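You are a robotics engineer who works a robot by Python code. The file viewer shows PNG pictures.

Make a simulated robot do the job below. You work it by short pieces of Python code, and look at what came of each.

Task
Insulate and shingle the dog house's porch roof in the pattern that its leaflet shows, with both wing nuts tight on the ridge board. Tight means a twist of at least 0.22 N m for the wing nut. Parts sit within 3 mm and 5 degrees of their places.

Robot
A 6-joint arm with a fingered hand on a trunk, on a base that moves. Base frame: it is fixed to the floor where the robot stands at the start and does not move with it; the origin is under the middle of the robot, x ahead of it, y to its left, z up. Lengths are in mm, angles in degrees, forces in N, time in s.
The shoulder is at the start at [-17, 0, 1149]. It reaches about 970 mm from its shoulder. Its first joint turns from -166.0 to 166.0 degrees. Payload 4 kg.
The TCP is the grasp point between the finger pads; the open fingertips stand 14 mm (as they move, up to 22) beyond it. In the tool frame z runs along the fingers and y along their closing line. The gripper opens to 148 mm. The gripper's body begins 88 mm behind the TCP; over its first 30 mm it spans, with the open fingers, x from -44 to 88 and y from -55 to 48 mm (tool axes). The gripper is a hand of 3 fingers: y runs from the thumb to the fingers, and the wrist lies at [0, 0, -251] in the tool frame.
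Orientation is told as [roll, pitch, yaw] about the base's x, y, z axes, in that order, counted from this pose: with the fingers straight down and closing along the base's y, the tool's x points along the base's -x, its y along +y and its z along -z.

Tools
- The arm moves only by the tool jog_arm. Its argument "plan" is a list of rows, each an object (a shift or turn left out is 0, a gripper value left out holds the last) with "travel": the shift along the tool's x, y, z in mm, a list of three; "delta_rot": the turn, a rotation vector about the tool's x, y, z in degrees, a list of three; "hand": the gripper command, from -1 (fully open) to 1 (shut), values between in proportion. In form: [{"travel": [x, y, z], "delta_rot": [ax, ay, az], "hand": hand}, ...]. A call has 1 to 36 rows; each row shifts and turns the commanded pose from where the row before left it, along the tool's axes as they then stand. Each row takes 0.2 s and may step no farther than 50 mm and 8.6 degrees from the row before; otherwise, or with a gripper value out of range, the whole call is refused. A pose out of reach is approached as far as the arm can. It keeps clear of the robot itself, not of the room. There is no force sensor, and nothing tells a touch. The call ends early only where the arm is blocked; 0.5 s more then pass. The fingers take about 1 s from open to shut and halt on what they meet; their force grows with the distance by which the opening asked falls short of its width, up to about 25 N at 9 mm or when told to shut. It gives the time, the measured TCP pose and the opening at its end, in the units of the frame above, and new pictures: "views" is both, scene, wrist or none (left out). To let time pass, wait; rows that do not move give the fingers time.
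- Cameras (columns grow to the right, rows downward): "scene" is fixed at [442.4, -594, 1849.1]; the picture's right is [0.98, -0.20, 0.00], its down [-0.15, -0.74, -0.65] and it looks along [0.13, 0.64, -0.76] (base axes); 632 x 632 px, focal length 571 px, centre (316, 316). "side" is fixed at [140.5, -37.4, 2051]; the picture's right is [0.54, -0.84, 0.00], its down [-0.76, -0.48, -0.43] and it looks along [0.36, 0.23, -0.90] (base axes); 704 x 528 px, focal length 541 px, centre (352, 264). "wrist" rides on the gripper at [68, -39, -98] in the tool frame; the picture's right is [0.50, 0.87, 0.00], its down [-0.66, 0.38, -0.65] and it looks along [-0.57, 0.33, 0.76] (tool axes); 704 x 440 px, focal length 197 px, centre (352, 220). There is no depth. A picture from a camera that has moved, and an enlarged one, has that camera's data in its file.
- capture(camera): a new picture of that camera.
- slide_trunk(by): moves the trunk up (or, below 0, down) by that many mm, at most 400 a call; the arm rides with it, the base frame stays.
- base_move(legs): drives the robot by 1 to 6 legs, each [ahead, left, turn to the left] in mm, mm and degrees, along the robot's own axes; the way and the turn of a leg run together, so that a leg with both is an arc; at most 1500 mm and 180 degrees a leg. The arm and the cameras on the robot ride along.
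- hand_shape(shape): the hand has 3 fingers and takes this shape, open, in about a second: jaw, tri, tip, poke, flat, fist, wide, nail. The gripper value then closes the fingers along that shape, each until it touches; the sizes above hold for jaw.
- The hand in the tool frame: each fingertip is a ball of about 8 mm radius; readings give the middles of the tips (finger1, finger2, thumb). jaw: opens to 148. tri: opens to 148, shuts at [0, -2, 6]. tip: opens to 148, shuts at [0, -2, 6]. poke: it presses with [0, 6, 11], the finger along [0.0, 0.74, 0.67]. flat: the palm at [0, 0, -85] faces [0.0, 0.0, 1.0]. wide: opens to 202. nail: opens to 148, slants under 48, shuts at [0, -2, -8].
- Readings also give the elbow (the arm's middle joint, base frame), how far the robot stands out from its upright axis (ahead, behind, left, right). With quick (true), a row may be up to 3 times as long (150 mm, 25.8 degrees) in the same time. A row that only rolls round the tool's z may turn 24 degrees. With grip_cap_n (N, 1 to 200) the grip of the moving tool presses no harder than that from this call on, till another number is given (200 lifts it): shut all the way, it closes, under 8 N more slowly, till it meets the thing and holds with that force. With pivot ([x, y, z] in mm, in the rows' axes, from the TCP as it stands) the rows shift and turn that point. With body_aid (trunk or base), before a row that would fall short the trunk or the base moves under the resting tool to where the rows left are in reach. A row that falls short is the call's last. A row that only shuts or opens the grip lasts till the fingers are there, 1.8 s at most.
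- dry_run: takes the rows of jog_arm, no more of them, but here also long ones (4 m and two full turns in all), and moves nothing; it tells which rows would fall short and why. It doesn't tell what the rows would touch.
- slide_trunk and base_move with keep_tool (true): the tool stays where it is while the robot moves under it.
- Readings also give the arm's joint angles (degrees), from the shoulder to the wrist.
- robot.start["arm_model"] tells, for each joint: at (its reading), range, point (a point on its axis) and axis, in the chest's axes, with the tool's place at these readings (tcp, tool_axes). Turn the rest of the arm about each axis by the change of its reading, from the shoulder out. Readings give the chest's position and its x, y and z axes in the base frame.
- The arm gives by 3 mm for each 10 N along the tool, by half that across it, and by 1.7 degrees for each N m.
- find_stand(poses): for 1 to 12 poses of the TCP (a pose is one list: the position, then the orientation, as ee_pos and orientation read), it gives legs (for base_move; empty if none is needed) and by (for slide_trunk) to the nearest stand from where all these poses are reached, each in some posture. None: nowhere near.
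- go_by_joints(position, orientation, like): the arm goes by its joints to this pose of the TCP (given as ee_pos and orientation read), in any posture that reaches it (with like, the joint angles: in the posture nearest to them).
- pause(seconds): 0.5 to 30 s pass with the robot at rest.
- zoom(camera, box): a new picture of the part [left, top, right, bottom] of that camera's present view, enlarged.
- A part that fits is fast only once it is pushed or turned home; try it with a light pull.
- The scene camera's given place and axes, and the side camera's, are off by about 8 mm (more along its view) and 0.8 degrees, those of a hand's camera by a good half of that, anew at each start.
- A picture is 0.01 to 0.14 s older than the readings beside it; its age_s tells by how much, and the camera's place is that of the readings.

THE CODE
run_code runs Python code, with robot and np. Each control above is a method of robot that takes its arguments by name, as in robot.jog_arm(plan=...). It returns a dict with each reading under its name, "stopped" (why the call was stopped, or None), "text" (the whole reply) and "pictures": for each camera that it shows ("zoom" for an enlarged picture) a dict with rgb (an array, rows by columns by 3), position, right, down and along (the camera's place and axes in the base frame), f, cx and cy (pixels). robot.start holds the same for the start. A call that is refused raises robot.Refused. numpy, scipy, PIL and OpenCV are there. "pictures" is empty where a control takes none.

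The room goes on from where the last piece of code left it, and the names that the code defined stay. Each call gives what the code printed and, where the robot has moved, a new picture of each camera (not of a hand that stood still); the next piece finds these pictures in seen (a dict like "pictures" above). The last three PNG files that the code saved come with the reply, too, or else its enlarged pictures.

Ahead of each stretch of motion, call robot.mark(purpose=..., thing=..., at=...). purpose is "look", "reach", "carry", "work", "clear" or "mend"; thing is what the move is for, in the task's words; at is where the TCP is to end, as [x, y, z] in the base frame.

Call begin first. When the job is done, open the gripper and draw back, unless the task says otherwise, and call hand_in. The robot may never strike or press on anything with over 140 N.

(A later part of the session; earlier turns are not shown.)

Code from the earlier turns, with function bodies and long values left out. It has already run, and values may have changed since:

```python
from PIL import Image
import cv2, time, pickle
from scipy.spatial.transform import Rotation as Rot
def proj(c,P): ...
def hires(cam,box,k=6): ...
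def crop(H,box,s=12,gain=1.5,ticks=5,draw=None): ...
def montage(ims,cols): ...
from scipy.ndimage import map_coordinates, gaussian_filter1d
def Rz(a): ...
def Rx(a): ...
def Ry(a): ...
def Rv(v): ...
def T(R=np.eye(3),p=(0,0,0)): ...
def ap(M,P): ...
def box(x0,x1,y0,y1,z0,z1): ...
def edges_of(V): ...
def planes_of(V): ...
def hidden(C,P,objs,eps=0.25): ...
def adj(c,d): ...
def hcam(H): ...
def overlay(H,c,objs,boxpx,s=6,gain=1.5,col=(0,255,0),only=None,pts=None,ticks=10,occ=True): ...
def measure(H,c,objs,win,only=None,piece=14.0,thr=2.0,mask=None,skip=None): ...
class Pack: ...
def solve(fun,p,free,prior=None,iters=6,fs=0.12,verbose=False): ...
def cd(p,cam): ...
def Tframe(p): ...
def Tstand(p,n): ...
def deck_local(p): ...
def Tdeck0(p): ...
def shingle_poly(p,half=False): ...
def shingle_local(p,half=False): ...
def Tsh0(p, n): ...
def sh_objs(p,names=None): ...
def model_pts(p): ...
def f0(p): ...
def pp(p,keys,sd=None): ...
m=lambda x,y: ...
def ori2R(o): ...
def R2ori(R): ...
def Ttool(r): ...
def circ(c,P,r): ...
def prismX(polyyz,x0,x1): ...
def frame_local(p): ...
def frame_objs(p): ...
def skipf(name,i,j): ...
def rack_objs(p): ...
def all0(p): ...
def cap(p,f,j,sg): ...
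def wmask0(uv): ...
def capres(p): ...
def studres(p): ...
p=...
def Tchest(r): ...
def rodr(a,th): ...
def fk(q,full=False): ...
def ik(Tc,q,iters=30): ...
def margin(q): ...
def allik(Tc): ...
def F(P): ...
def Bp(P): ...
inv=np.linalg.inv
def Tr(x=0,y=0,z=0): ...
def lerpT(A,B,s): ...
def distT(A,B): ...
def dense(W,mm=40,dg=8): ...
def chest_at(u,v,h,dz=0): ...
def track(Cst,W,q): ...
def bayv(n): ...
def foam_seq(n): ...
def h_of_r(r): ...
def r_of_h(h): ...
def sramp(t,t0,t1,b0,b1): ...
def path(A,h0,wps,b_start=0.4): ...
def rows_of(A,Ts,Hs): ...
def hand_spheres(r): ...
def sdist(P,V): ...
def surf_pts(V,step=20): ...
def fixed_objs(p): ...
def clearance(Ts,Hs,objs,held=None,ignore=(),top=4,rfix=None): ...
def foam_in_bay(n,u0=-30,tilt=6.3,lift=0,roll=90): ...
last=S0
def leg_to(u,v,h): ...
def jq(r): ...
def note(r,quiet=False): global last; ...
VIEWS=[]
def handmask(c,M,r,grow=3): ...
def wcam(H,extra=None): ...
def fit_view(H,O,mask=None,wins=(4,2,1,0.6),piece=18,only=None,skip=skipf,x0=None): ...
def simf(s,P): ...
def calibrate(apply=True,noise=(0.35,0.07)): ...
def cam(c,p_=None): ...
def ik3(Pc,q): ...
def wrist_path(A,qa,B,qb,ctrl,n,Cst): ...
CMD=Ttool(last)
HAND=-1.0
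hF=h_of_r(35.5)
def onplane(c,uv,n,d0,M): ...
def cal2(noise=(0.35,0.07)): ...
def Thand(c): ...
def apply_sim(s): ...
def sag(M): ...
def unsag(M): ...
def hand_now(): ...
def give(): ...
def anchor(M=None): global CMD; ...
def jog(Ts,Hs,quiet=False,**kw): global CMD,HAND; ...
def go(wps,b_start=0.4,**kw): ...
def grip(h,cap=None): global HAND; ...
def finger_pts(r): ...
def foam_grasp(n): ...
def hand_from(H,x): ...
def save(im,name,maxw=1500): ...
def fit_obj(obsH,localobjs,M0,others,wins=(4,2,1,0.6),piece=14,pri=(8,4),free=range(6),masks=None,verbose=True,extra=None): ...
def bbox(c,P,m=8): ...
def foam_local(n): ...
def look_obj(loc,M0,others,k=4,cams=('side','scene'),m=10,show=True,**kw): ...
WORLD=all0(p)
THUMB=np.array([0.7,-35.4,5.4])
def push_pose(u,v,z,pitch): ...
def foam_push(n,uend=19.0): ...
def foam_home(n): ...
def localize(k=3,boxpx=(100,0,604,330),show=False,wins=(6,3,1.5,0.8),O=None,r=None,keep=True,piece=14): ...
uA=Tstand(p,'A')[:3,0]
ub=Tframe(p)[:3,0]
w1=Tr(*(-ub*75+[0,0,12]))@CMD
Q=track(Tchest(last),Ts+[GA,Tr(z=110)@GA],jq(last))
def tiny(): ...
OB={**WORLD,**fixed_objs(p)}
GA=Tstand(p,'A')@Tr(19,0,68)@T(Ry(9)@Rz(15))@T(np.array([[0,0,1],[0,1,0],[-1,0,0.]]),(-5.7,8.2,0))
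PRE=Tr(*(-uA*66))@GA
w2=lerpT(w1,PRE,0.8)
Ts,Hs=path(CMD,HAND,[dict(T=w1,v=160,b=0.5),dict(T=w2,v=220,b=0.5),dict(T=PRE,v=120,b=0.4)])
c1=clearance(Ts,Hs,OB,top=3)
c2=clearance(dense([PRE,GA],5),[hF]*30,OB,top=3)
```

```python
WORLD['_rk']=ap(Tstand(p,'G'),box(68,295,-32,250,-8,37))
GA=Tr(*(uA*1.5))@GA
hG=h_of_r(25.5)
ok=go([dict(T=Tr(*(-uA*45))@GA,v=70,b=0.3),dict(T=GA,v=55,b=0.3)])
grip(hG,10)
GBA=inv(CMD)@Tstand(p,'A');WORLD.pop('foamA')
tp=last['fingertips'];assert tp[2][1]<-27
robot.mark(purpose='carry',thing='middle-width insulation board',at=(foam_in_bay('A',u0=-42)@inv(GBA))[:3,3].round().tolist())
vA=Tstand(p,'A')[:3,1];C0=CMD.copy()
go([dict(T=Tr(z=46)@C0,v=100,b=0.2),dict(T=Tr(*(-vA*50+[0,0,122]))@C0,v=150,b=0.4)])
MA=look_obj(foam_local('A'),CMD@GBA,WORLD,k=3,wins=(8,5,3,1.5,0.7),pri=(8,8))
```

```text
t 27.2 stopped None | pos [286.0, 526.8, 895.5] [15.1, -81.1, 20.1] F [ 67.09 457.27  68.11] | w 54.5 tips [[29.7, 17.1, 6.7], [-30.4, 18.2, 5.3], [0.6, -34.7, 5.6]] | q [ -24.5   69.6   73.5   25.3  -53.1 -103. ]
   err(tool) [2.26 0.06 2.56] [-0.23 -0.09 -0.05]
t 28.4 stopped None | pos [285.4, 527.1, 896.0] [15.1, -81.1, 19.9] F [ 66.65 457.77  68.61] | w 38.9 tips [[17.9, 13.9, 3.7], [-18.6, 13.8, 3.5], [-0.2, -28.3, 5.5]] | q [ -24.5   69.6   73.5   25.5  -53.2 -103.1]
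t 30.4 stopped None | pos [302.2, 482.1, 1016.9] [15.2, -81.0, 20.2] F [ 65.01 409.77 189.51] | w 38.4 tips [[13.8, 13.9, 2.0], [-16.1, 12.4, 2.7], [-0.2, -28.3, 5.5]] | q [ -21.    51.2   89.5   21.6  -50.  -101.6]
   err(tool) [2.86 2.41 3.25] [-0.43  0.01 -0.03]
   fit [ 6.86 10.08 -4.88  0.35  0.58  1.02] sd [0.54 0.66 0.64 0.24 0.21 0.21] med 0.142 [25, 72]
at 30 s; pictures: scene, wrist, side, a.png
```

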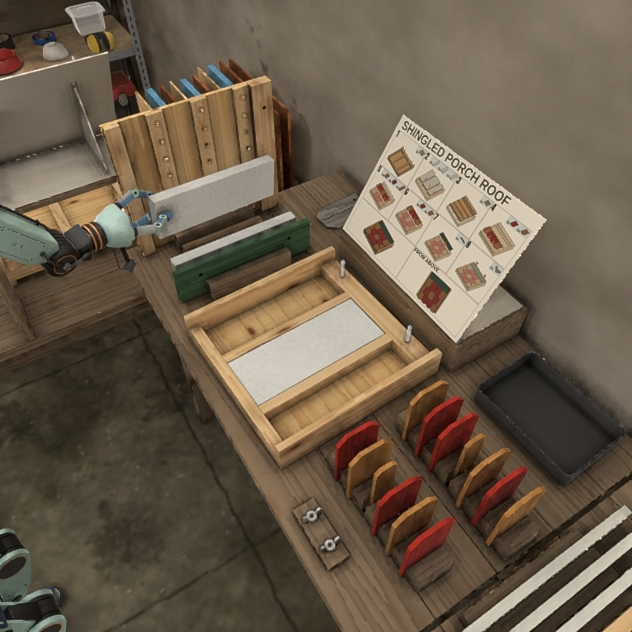

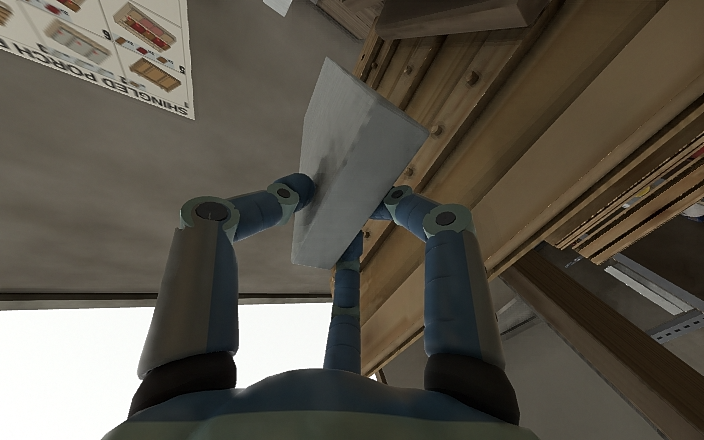

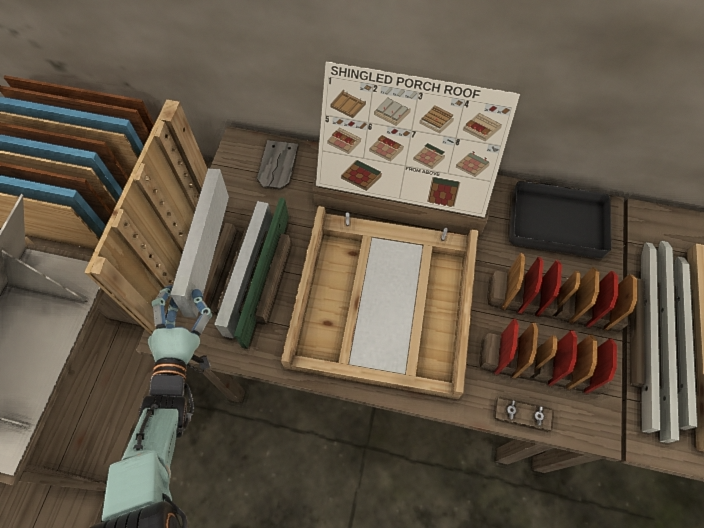

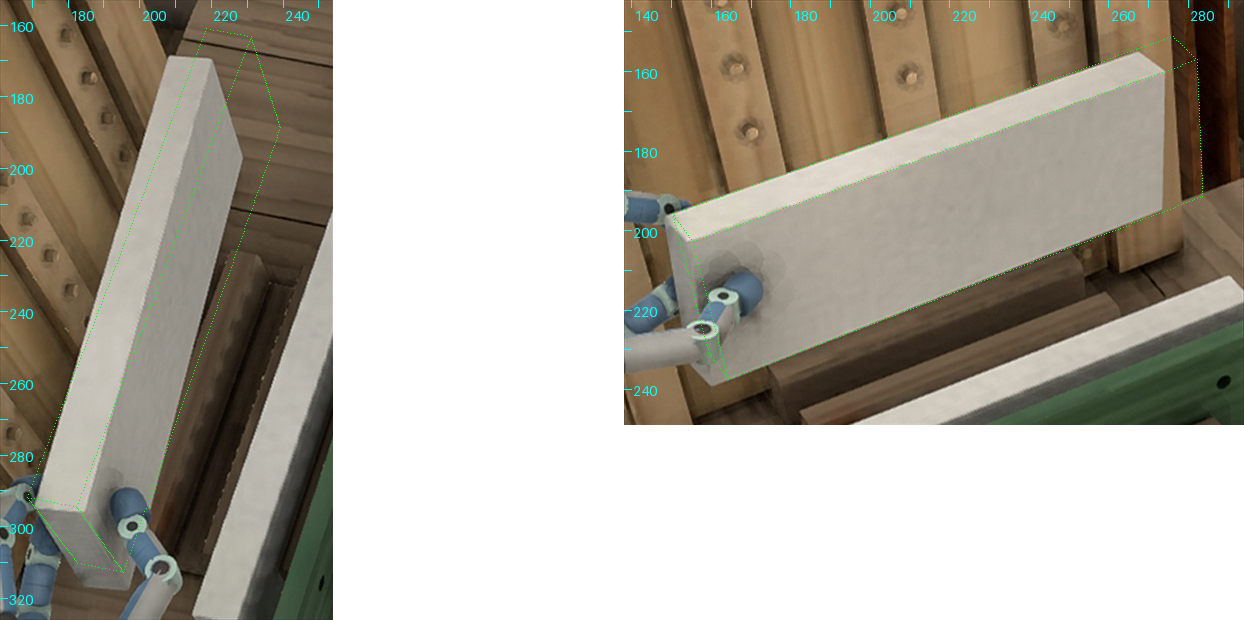

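```python
def edge_score(obs,loc,M,sig=1.0):
    sc=0
    for H,c in obs:
        key='gm%g'%sig
        if key not in H:
            g=np.log(H['img'].astype(np.float32)+12);gx=cv2.Sobel(cv2.GaussianBlur(g,(0,0),1),cv2.CV_32F,1,0);gy=cv2.Sobel(cv2.GaussianBlur(g,(0,0),1),cv2.CV_32F,0,1)
            H[key]=[cv2.GaussianBlur(np.minimum(a,1.0),(0,0),sig*H['k']) for a in (np.sqrt(((gx*np.cos(t)+gy*np.sin(t))**2).sum(2)) for t in np.arange(8)*np.pi/8)]
        for V in loc.values():
            W_=ap(M,V);N,D=planes_of(W_);front=(N@c['C']-D)>0;n=len(V)//2
            for e,(i,j) in enumerate(edges_of(V)):
                fa=(0,2+i) if e<n else ((1,2+i-n) if e<2*n else (2+i,2+(i-1)%n))
                if not(front[fa[0]] or front[fa[1]]):continue
                uv=(proj(c,W_[[i,j]])-[H['x0'],H['y0']])*H['k']-0.5;d=uv[1]-uv[0];L=np.linalg.norm(d)/H['k']
                t=np.linspace(0.05,0.95,10)[:,None];q=uv[0]+t*d;b=int(round((np.arctan2(d[1],d[0])+np.pi/2)/(np.pi/8)))%8
                sc+=np.sqrt(L)*map_coordinates(H[key][b],[q[:,1],q[:,0]],order=1).mean()
    return sc
def look_obj(loc,M0,others,k=3,cams=('side','scene'),m=14,show=True,search=None,**kw):
    P=np.vstack([ap(M0,V) for V in loc.values()]);obs=[(hires(c,bbox(cam(c),P,m),k=k),cam(c)) for c in cams]
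    r=r_of_h(HAND) if HAND<0.99 else (last['width']+16)/2
    if search:
        best=max(((edge_score(obs,loc,M),n_,M) for n_,M in enumerate(CMD@Tr(0,-7,5)@T(Rx(a)@Ry(b))@Tr(0,7,-5)@inv(CMD)@M0 for a in np.arange(-search,search+.1,1.0) for b in np.arange(-search/2,search/2+.1,1.0))),key=lambda x:x[0])
        M0=best[2]
    kw.setdefault('wins',(2.5,1.5,0.7))
    M=fit_obj(obs,loc,M0,others,masks=[handmask(c,CMD,r,3) for H,c in obs],**kw)
    if show:
        O={**others,**{k:ap(M,V) for k,V in loc.items()}};ims=[]
        for H,c in obs:
            b=[H['x0'],H['y0'],H['x0']+H['img'].shape[1]/H['k'],H['y0']+H['img'].shape[0]/H['k']];ims.append(overlay(H,c,O,b,s=min(8,520/max(b[2]-b[0],b[3]-b[1])),only=list(loc),gain=1.3,ticks=0))
        save(montage(ims,len(ims)),'a.png')
    else: tiny()
    return M
MA=look_obj(foam_local('A'),CMD@GBA,WORLD,search=14)
def six(D): return np.r_[D[:3,3],np.degrees(Rot.from_matrix(D[:3,:3]).as_rotvec())]
print(six(inv(CMD@GBA)@MA))
for t_ in last['fingertips']: print('tip in board',ap(inv(MA)@hand_now(),t_))
```

```text
fit [-0.64  4.16 -0.06  0.3  -0.2  -0.91] sd [0.13 0.13 0.18 0.05 0.05 0.03] med 0.053 [80, 78]
[-7.46 -0.02  2.27 -0.41  5.49  7.28]
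tip in board [15.83 19.54 53.06]
tip in board [18.5  17.49 82.81]
tip in board [ 26.08 -22.03  65.55]
at 30 s; pictures: a.png
```

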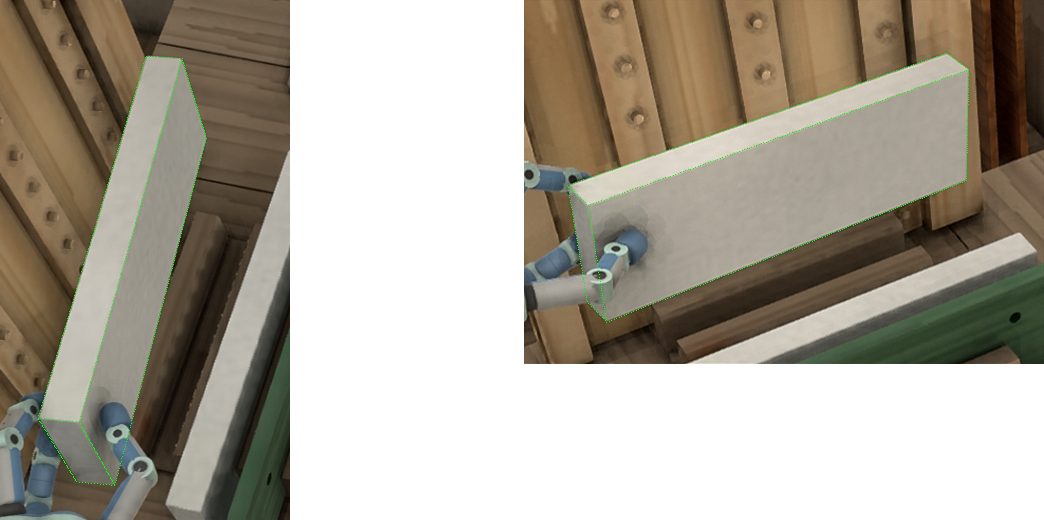

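```python
ICMD=[None]
_jog=jog
def jog(Ts,Hs,quiet=False,**kw):
    D=inv(unsag(CMD))@unsag(Ts[-1])
    if ICMD[0] is None: ICMD[0]=Ttool(last)
    ok=_jog(Ts,Hs,quiet,**kw);ICMD[0]=ICMD[0]@D
    if not quiet:
        M=Ttool(last);print('   chain err (base)',M[:3,3]-ICMD[0][:3,3],np.degrees(Rot.from_matrix(M[:3,:3]@ICMD[0][:3,:3].T).as_rotvec()))
    return ok
anchor()
GB=inv(CMD)@MA
tgt=foam_in_bay('A',u0=-45,tilt=1,lift=58)@inv(GB)
lvl=Tr(*(-vA*110+[0,0,122]))@Tstand(p,'A')@inv(GB)
mid=lerpT(lvl,tgt,0.3);mid[:3,3]=lvl[:3,3]*0.7+tgt[:3,3]*0.3;mid[2,3]=lvl[2,3]
m0=lerpT(lvl,tgt,0.1);m0[:3,3]=lvl[:3,3]+[0,0,4]
held=surf_pts(ap(GB,foam_local('A')['foamA']))
Ts,Hs=path(CMD,HAND,[dict(T=m0,v=150,w=30,b=0.5),dict(T=mid,v=170,w=40,b=0.5),dict(T=tgt,v=170,w=40,b=0.6)],0.4)
cl=clearance(Ts,Hs,{**WORLD,**fixed_objs(p)},held,rfix=28);print(len(Ts),cl)
Q=track(Tchest(last),Ts,jq(last));print(min(margin(q) for q in Q))
assert cl[0][1][0]>8
jog(Ts,Hs)
MA=look_obj(foam_local('A'),CMD@GB,WORLD,search=8)
print(six(inv(CMD@GB)@MA))
```

```text
anchor shift [2.45 1.75 2.81] [-0.42 -0.02  0.02]
16 [(('held', 'ridge'), (16.6, 6)), (('held', 'railL'), (22.0, 15)), (('hand', 'railL'), (26.1, 10, 16)), (('hand', 'beamE'), (26.4, 15, 14))]
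15.289418461486505
t 34.1 stopped None | pos [328.6, 172.3, 941.3] [97.3, 1.2, -64.3] F [-28.8  113.34 113.91] | w 37.4 tips [[14.7, 13.0, 3.1], [-16.1, 12.4, 2.7], [-0.2, -28.3, 5.5]] | q [  4.8  61.6 114.7   0.6 -99.7   1.7]
   err(tool) [-1.07  3.67 -0.93] [-0.07 -0.1  -0.09]
   chain err (base) [-0.76 -2.34  3.62] [ 0.02 -0.09 -0.13]
   fit [-1.07  0.9   2.11 -0.97  0.37  0.14] sd [0.12 0.28 0.14 0.12 0.04 0.07] med 0.065 [78, 81]
[ 1.14  1.24  1.33 -0.68 -1.61  0.06]
at 34 s; pictures: scene, wrist, side, a.png
```

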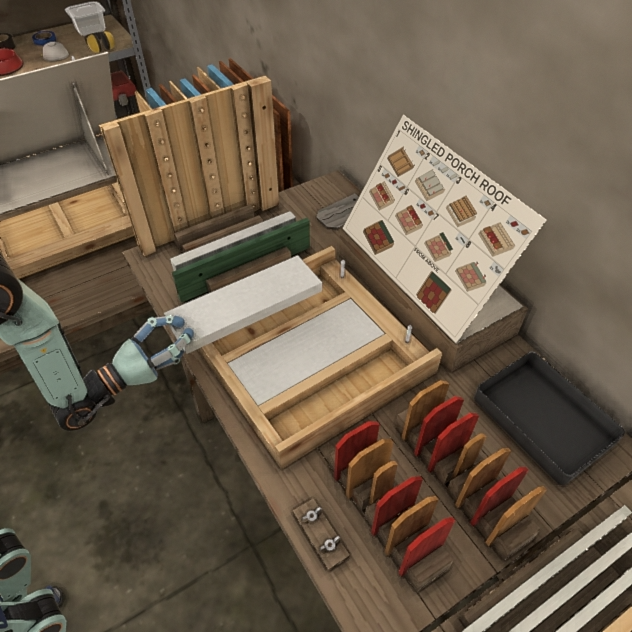

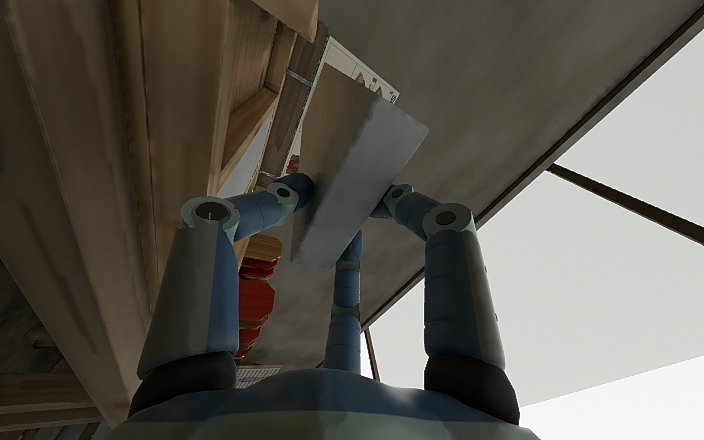

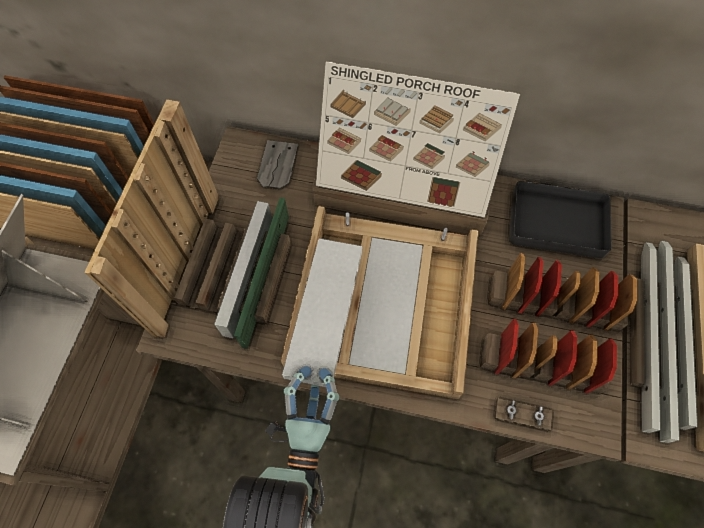

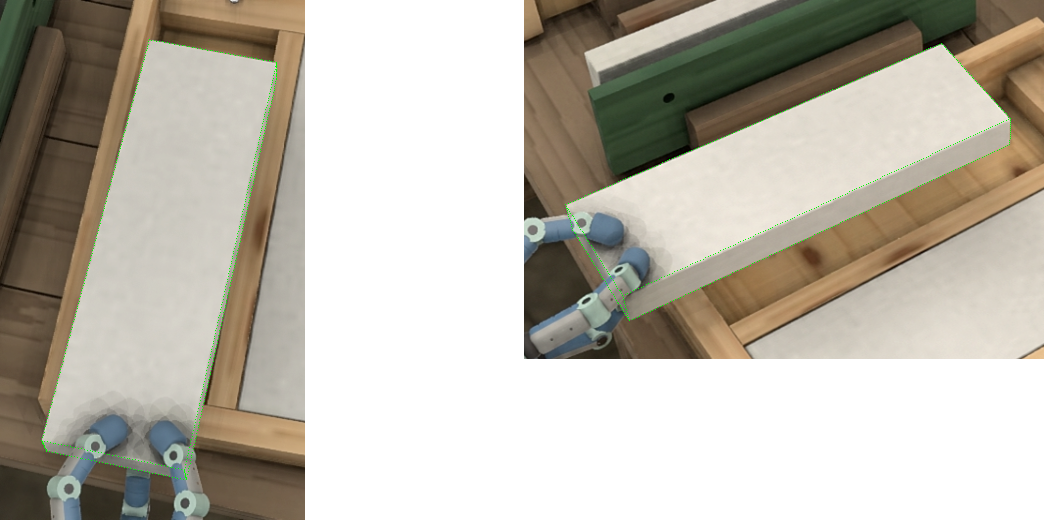

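```python
vb=Tframe(p)[:3,1]
def foam_lower(n,M,u0,dv):
    GB=inv(CMD)@M
    tilt=np.degrees(np.arcsin(30/(p['FL']+u0-p['be'])))-0.25
    tgt=foam_in_bay(n,u0=u0,tilt=tilt,lift=0.5)@inv(GB)
    a0=Tr(*(vb*dv))@foam_in_bay(n,u0=u0,tilt=3,lift=48)@inv(GB)
    a1=foam_in_bay(n,u0=u0,tilt=tilt-0.5,lift=28)@inv(GB)
    Ts,Hs=path(CMD,HAND,[dict(T=a0,v=60,w=12,b=0.3),dict(T=a1,v=50,w=12,b=0.3),dict(T=tgt,v=45,w=12,b=0.4)])
    held=surf_pts(ap(GB,foam_local(n)['foam'+n]))
    print(len(Ts),clearance(Ts,Hs,{**WORLD,**fixed_objs(p)},held,rfix=30,top=7))
    print('open',clearance([tgt],[hF],{**WORLD,**fixed_objs(p)},top=2))
    return Ts,Hs,GB,tgt@GB
Ts,Hs,GB,goal=foam_lower('A',MA,-45,-2.0)
jog(Ts,Hs)
MA=look_obj(foam_local('A'),CMD@GB,WORLD)
print(six(inv(goal)@MA))
```

```text
9 [(('hand', 'table'), (0.1, 8, 15)), (('held', 'raf1'), (1.2, 4)), (('held', 'railL'), (1.3, 5)), (('held', 'beamE'), (1.5, 8)), (('held', '_floor'), (2.1, 8)), (('hand', 'beamE'), (9.5, 4, 12)), (('held', 'table'), (9.5, 8))]
open [(('hand', 'table'), (-1.4, 0, 15)), (('hand', 'beamE'), (9.5, 0, 12))]
t 36.3 stopped None | pos [330.7, 175.6, 886.9] [91.8, 2.2, -62.9] F [-25.6  115.58  59.51] | w 38.2 tips [[16.1, 11.5, 2.6], [-16.1, 12.4, 2.7], [-0.2, -28.3, 5.5]] | q [  5.4  66.4 111.1  -1.6 -95.2   2.6]
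   err(tool) [-0.5   3.86 -0.63] [-0.02 -0.1  -0.26]
   chain err (base) [-0.39 -1.57  3.93] [-0.16 -0.13 -0.12]
   fit [-0.02 -1.11 -0.34  1.84 -0.66  5.8 ] sd [0.26 0.61 0.35 0.21 0.09 0.15] med 0.134 [74, 81]
[-0.02 -1.11 -0.34  1.84 -0.66  5.8 ]
at 36 s; pictures: scene, wrist, side, a.png
```

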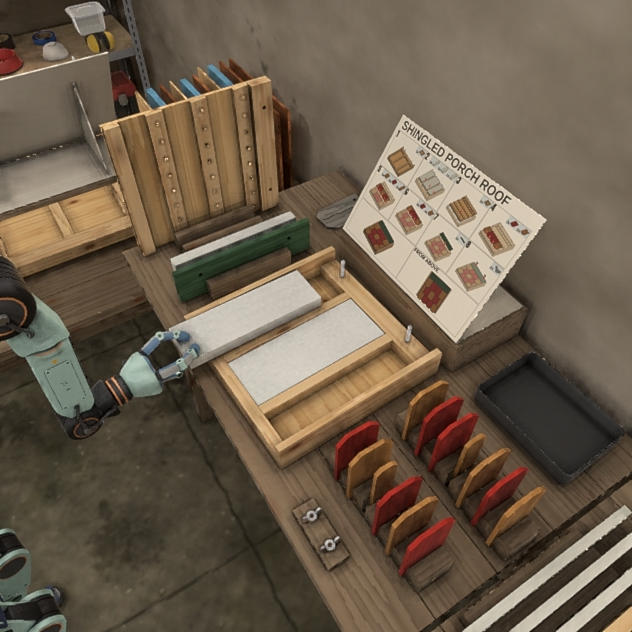

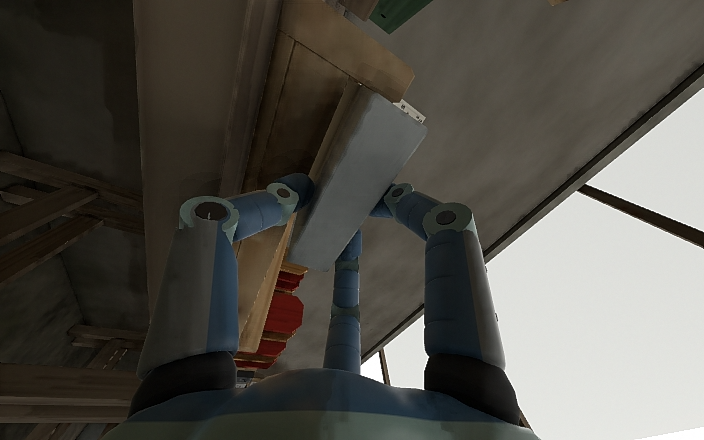

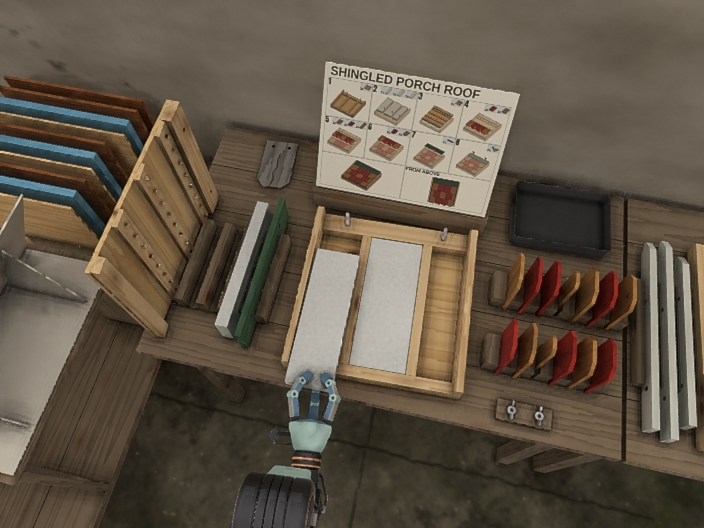

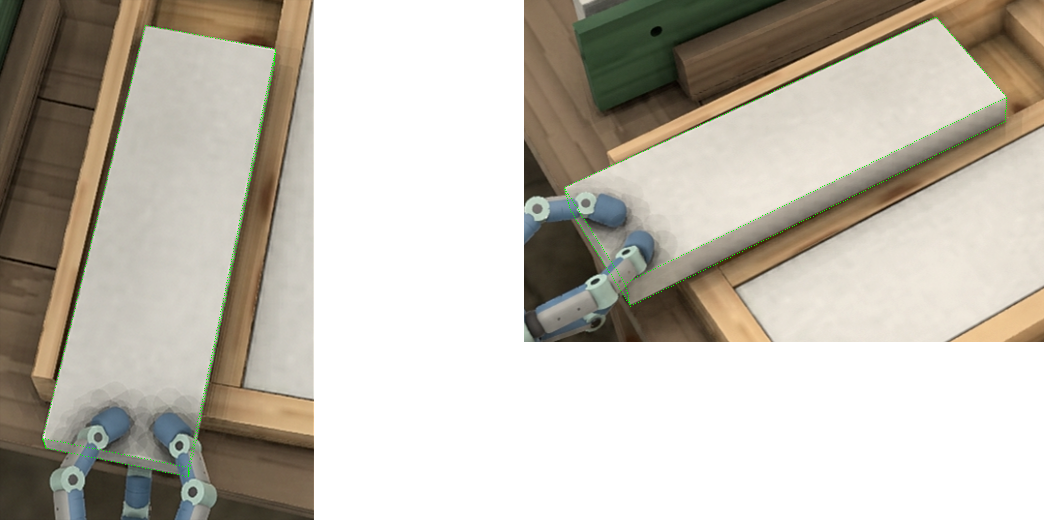

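```python
MA=look_obj(foam_local('A'),MA,WORLD,k=4,wins=(1.5,0.8,0.5),show=False)
Vf=F(ap(MA,foam_local('A')['foamA']));print(Vf.round(1),p['r1b'],p['W'],p['bh'])
def rot_about(P,axis,deg): 
    R=Rv(np.asarray(axis)*deg);return T(R,np.asarray(P)-R@np.asarray(P))
nearc=Vf[Vf[:,0]<100][:,1].mean();farc=Vf[Vf[:,0]>100][:,1].mean();print(nearc-bayv('A'),farc-bayv('A'))
```

```text
fit [-0.2  -0.38  0.1  -1.23  0.03 -0.05] sd [0.1  0.25 0.13 0.11 0.03 0.06] med 0.045 [64, 81]
[[-43.5 181.   36.3]
 [283.5 176.9  32.2]
 [283.8 176.6  61.3]
 [-43.1 180.8  65.3]
 [-44.8  78.7  35.3]
 [282.2  74.6  31.2]
 [282.5  74.3  60.3]
 [-44.4  78.5  64.3]] 77.02866274484913 181.95391596575922 29.524679389750606
0.2596326865634353 -3.853538280666527
at 36 s; pictures: a.png
```

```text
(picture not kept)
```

```python
robot.mark(purpose='mend',thing='middle-width insulation board',at=CMD[:3,3].round().tolist())
GB=inv(CMD)@MA;pin=ap(CMD,[0,-8,4])
y1=rot_about(Bp([-44,130,50]),[0,0,1],0.85)@CMD
y2=Tr(z=-1)@rot_about(pin,vb,4.5)@y1
go([dict(T=y1,t=0.4,b=0.2),dict(T=y2,w=10,b=0.3)],b_start=0.2)
MA=look_obj(foam_local('A'),CMD@GB,WORLD,search=4)
print(F(ap(MA,foam_local('A')['foamA'])).round(1))
```

```text
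t 37.8 stopped None | pos [330.7, 176.4, 885.5] [87.1, 2.6, -62.5] F [-25.3  116.32  58.11] | w 38.0 tips [[14.6, 12.1, 3.5], [-14.4, 13.5, 3.5], [-0.2, -28.3, 5.5]] | q [  5.8  63.4 113.2  -2.6 -89.6   3.1]
   err(tool) [ 0.01  3.07 -1.27] [ 0.18 -0.36 -0.27]
   chain err (base) [-0.94 -1.3   3.24] [-0.28  0.04 -0.35]
   fit [-0.45 -1.62 -0.77 -0.05 -0.3   0.67] sd [0.26 0.51 0.27 0.16 0.08 0.14] med 0.106 [69, 60]
[[-45.4 181.8  35.6]
 [280.6 180.8   9.7]
 [282.9 180.6  38.6]
 [-43.1 181.6  64.5]
 [-45.7  79.5  34.7]
 [280.2  78.5   8.8]
 [282.5  78.2  37.7]
 [-43.4  79.2  63.7]]
at 38 s; pictures: scene, wrist, side, a.png
```

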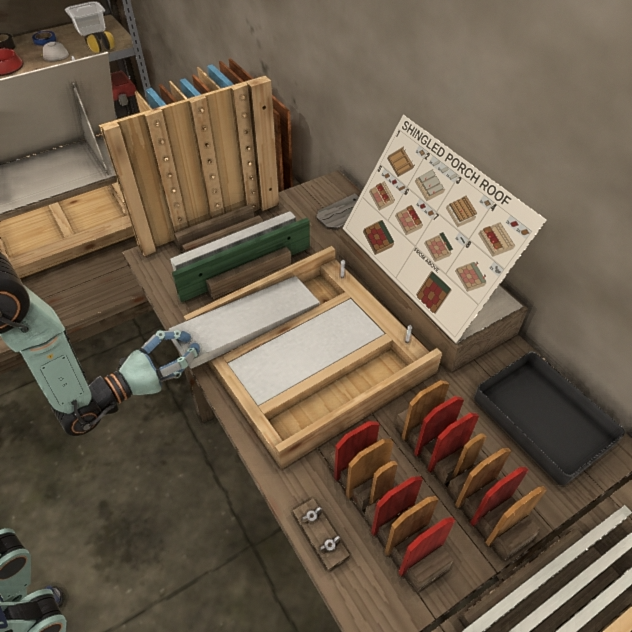

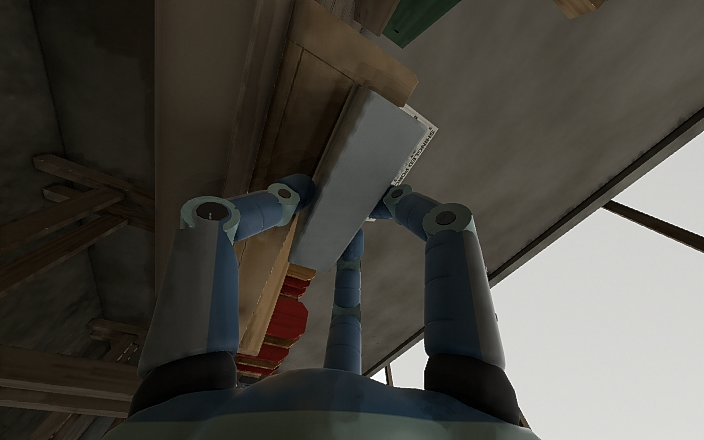

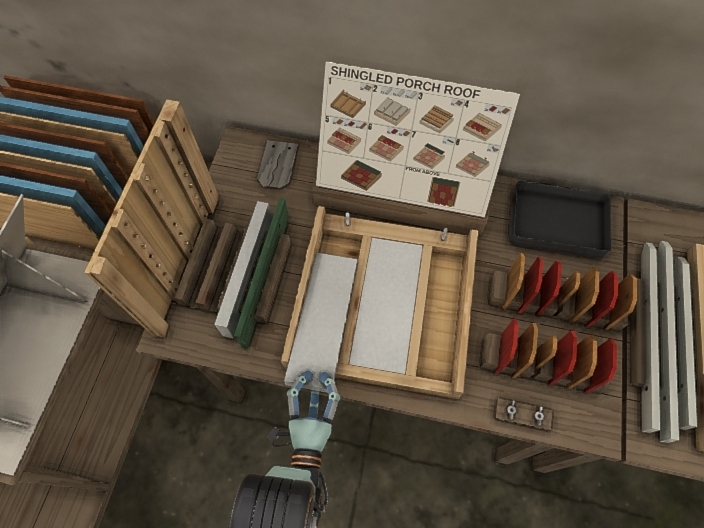

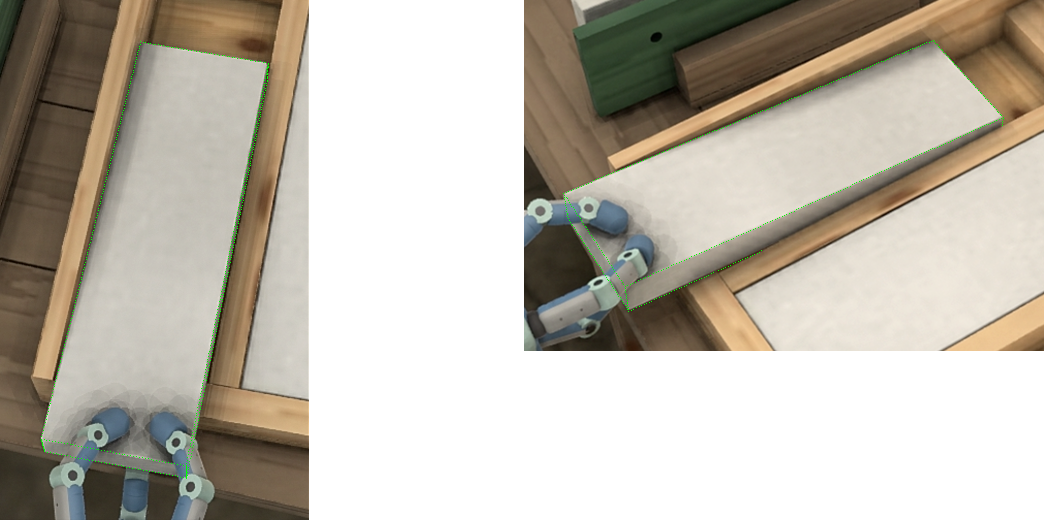

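```python
O=dict(WORLD);O['_foamA']=ap(MA,foam_local('A')['foamA'])
anchor(localize(O=O,r=26,k=3,boxpx=(150,0,500,330)))
def foam_push(n,u0,uend=19.0):
    t0=F(ap(CMD,THUMB));print('thumb',t0)
    w=[dict(h=hF,t=0.5,b=0.1),dict(T=Tr(*(Rz(p['fa'])@[u0-15-t0[0],0,0]))@CMD,v=80,b=0.25),dict(T=push_pose(u0-16,bayv(n),47.5,21),v=90,w=35,b=0.25),dict(T=push_pose(uend-12,bayv(n),47.5,21),v=70,b=0.3),dict(T=push_pose(uend,bayv(n),47.5,21),v=25,b=0.2)]
    return path(CMD,HAND,w,0.1)
Ts,Hs=foam_push('A',-45.5)
print(len(Ts),clearance(Ts,Hs,{**WORLD,**fixed_objs(p)},top=4))
robot.mark(purpose='work',thing='middle-width insulation board',at=Ts[-1][:3,3].round().tolist())
jog(Ts,Hs);tiny()
```

```text
view [-1.17 -0.23  0.09  0.02  0.04 -0.06] sd [0.08 0.15 0.12 0.02 0.02 0.01] med 0.069 174
   anchor shift [-0.18  3.19 -2.16] [ 0.17 -0.35 -0.4 ]
thumb [-22.7 118.6  21.2]
16 [(('hand', 'beamE'), (3.2, 15, 14)), (('hand', 'table'), (3.7, 1, 15)), (('hand', '_floor'), (14.4, 1, 12)), (('hand', 'railL'), (27.2, 15, 0))]
t 41.8 stopped None | pos [373.7, 205.8, 912.0] [69.1, 0.2, -67.4] F [ 25.67 127.09  84.61] | w 55.5 tips [[30.6, 16.9, 4.9], [-30.5, 17.9, 5.9], [-0.3, -35.2, 6.5]] | q [  2.1  50.1 109.4   7.  -54.8  -1.4]
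   err(tool) [-1.7   0.23 -0.6 ] [-0.1   0.23  0.13]
   chain err (base) [-1.26 -3.72  3.63] [-0.17 -0.05 -0.18]
at 42 s; pictures: scene, wrist, side, a.png
```

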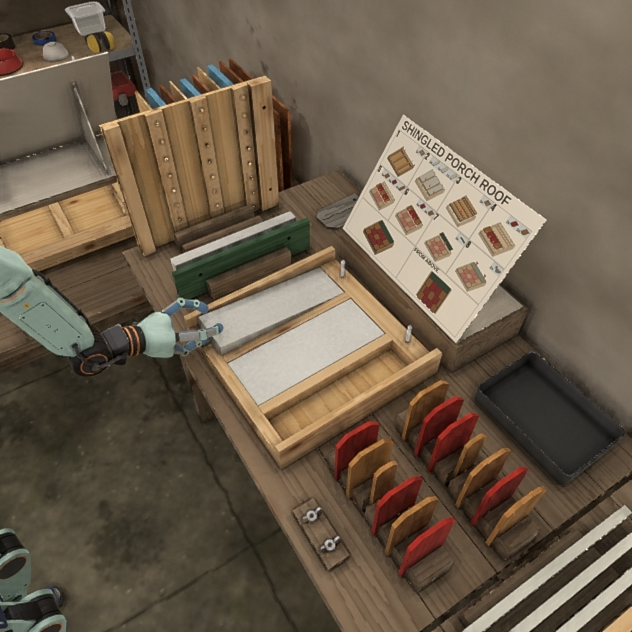

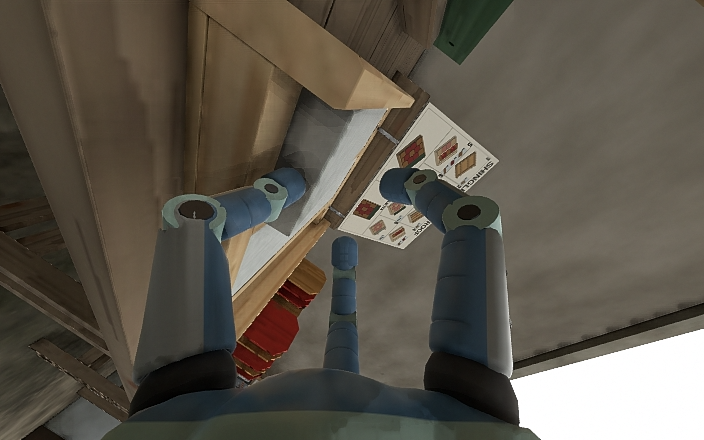

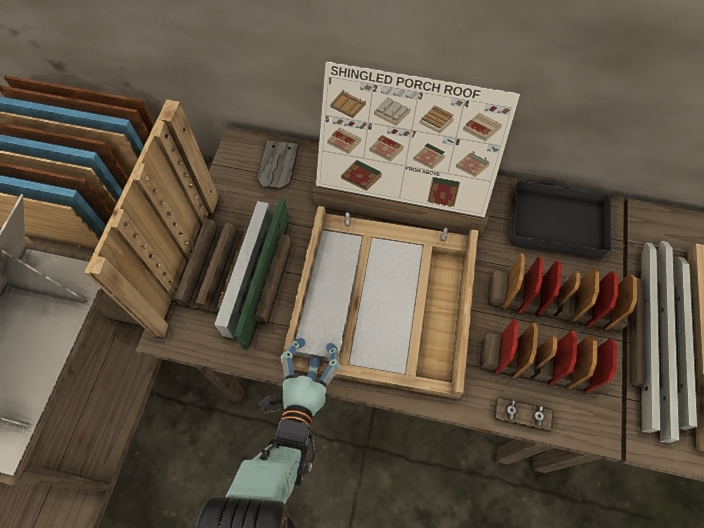

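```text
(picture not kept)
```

```python
MA=look_obj(foam_local('A'),foam_in_bay('A',u0=25,tilt=5.2),WORLD,k=5,wins=(2,1,0.6))
print(F(ap(MA,foam_local('A')['foamA'])).round(1),p['be'],p['br'])
Hw=hires('wrist',[230,60,406,260],k=4);save(crop(Hw,[230,60,406,260],s=4,gain=1.8),'b.png')
```

```text
fit [-0.76 -0.27  0.62  0.52  0.12 -0.1 ] sd [0.19 0.31 0.18 0.1  0.06 0.09] med 0.061 [60, 60]
[[ 24.2 180.2  29.3]
 [349.8 180.9  -0.9]
 [352.4 180.6  28. ]
 [ 26.9 179.9  58.2]
 [ 24.3  77.8  28.4]
 [349.9  78.5  -1.8]
 [352.6  78.3  27.1]
 [ 27.   77.6  57.3]] 24.921534542372115 355.11245538209624
at 42 s; pictures: a.png, b.png
```

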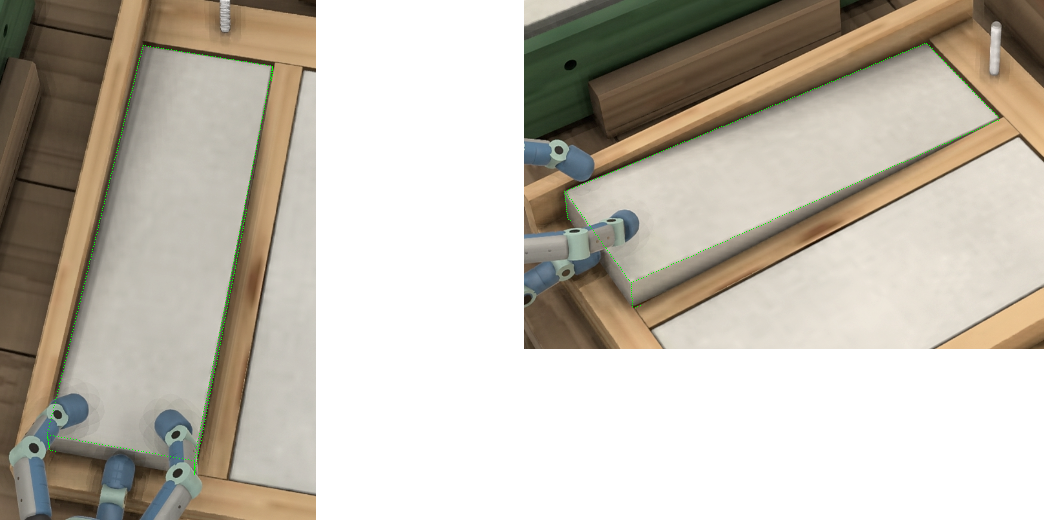

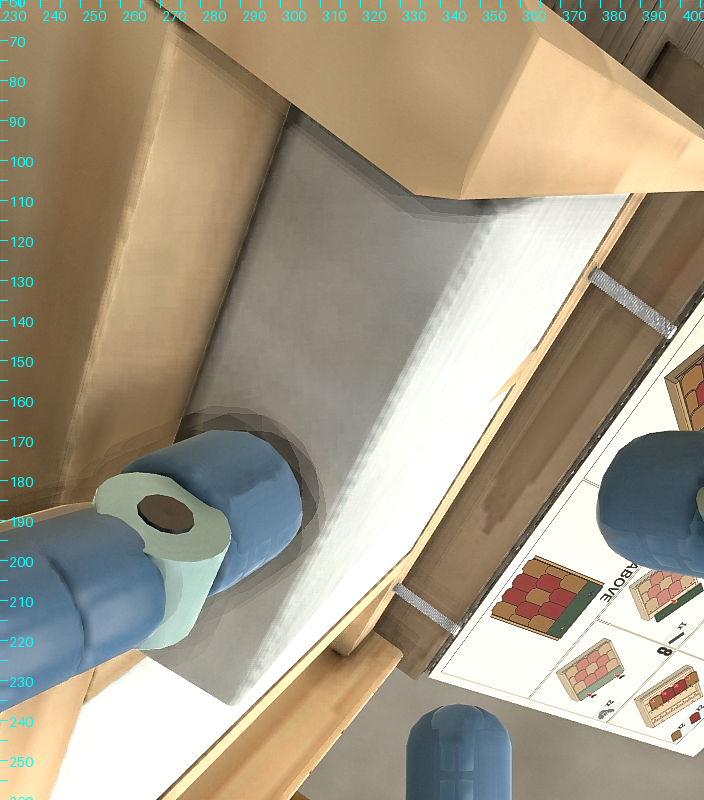

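```python
go([dict(T=Tr(*(ub*2.3))@CMD,v=10,b=0.2),dict(t=0.2,b=0.0)],b_start=0.1)
WORLD['foamA']=ap(foam_home('A'),foam_local('A')['foamA'])
SC_=Tstand(p,'C');uC=SC_[:3,0];vC=SC_[:3,1]
for z0,pit,yaw,dy in ((50,12,13,-8.2),(51,14,15,-8.2)):
    GC=SC_@Tr(20,0,z0)@T(Ry(pit)@Rz(-yaw))@T(np.array([[0,0,1],[0,-1,0],[1,0,0.]]),(-5.7,dy,0))
    print([ap(inv(SC_)@GC,t_).round(1) for t_ in ([30,17.7,5.5],[-30,17.7,5.5],[0,-35.4,5.5])])
    print(clearance(dense([Tr(*(-uC*55))@GC,GC],5),[hF]*30,{**WORLD,**fixed_objs(p)},top=4))
tiny()
```

```text
t 42.5 stopped None | pos [375.8, 208.0, 911.1] [69.1, 0.2, -67.4] F [ 28.45 128.32  83.71] | w 55.5 tips [[30.6, 16.9, 4.9], [-30.5, 17.9, 5.9], [-0.3, -35.2, 6.5]] | q [  2.1  50.4 108.8   7.1 -54.5  -1.5]
   err(tool) [-0.47 -0.44  0.17] [-0.1   0.23  0.13]
   chain err (base) [-1.28 -2.41  2.73] [-0.17 -0.05 -0.18]
[array([ 20.3, -25.2,  80.6]), array([  7.9, -25.2,  21.9]), array([25.8, 26.5, 48.8])]
[(('hand', 'foamC'), (1.0, 12, 0)), (('hand', 'ridge'), (1.0, 12, 3)), (('hand', 'table'), (7.4, 1, 10)), (('hand', '_rk'), (15.4, 12, 12))]
[array([ 20.6, -25. ,  81.8]), array([  6.1, -25. ,  23.6]), array([26.6, 26.3, 49.3])]
[(('hand', 'foamC'), (0.7, 6, 0)), (('hand', 'ridge'), (2.0, 5, 2)), (('hand', 'table'), (11.0, 12, 10)), (('hand', '_rk'), (14.5, 12, 12))]
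at 43 s; pictures: scene, wrist, side, a.png
```

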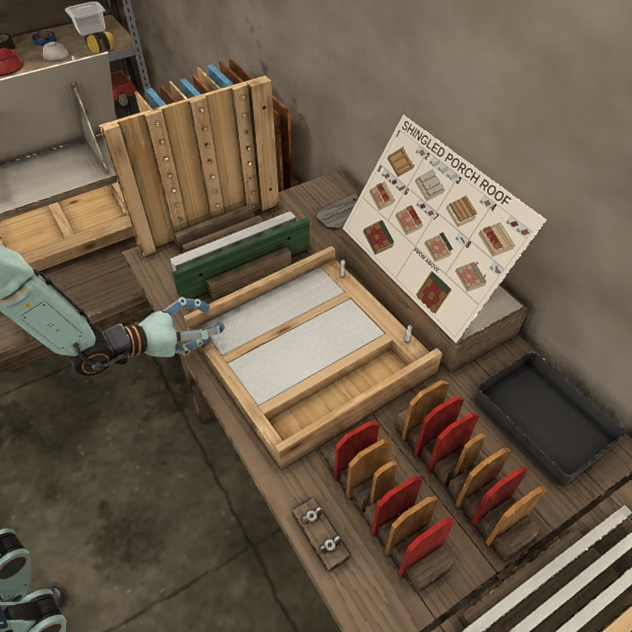

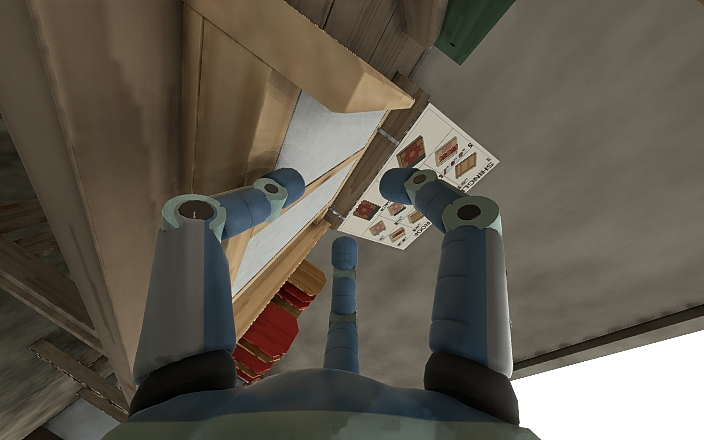

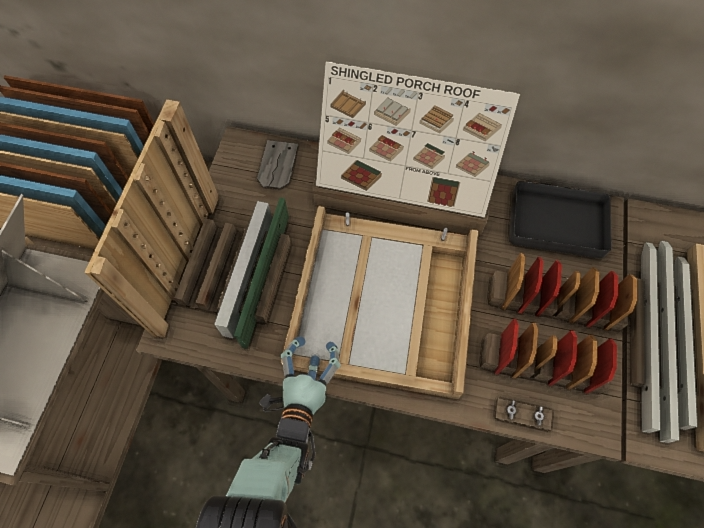

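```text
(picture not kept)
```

```python
GC=SC_@Tr(20,0,48)@T(Ry(10)@Rz(-14))@T(np.array([[0,0,1],[0,-1,0],[1,0,0.]]),(-5.7,-8.2,0))
PRE=Tr(*(-uC*58))@GC
w1=Tr(*(-ub*70+[0,0,12]))@CMD
w2=lerpT(w1,PRE,0.85);w2[:3,3]=PRE[:3,3]-uC*30-vb*45+[0,0,10]
OB={**WORLD,**fixed_objs(p)}
Ts,Hs=path(CMD,HAND,[dict(T=w1,v=160,b=0.5),dict(T=w2,v=220,w=41,b=0.5),dict(T=PRE,v=110,b=0.4)])
c1=clearance(Ts,Hs,OB,top=3);c2=clearance(dense([PRE,GC],5),[hF]*30,OB,top=3);print(c1,c2)
Q=track(Tchest(last),Ts+[GC,Tr(z=120)@GC],jq(last));print(min(margin(q) for q in Q),Q[-3:])
assert c1[0][1][0]>1 and c2[0][1][0]>0
robot.mark(purpose='reach',thing='narrow insulation board',at=GC[:3,3].round().tolist())
jog(Ts,Hs)
anchor(localize(show=True))
```

```text
[(('hand', 'beamE'), (4.4, 0, 14)), (('hand', 'table'), (6.7, 16, 9)), (('hand', 'foamA'), (9.5, 0, 12))] [(('hand', 'foamC'), (0.9, 12, 0)), (('hand', 'ridge'), (1.4, 9, 3)), (('hand', 'table'), (3.2, 12, 10))]
25.343097866307318 [[-28.58  67.83  83.62  58.66 -69.57  65.96]
 [-25.11  71.84  71.33  58.35 -63.63  59.36]
 [-25.62  56.37  81.24  61.36 -61.13  53.74]]
t 46.3 stopped None | pos [269.8, 392.7, 877.4] [11.8, 80.0, -162.1] F [  0.95 339.5   50.01] | w 55.5 tips [[30.6, 16.9, 4.9], [-30.5, 17.9, 5.9], [-0.3, -35.2, 6.5]] | q [-28.5  67.5  84.   58.6 -69.5  66.4]
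   err(tool) [-0.97  1.13 -0.37] [ 0.16 -0.08  0.35]
   chain err (base) [-0.73 -2.78  1.03] [-0.03  0.09 -0.25]
   view [-1.44  0.35  1.24 -0.07  0.09 -0.08] sd [0.05 0.13 0.16 0.01 0.01 0.01] med 0.099 505
   anchor shift [-0.89  1.9  -0.57] [-0.   -0.13  0.16]
at 46 s; pictures: scene, wrist, side, a.png
```

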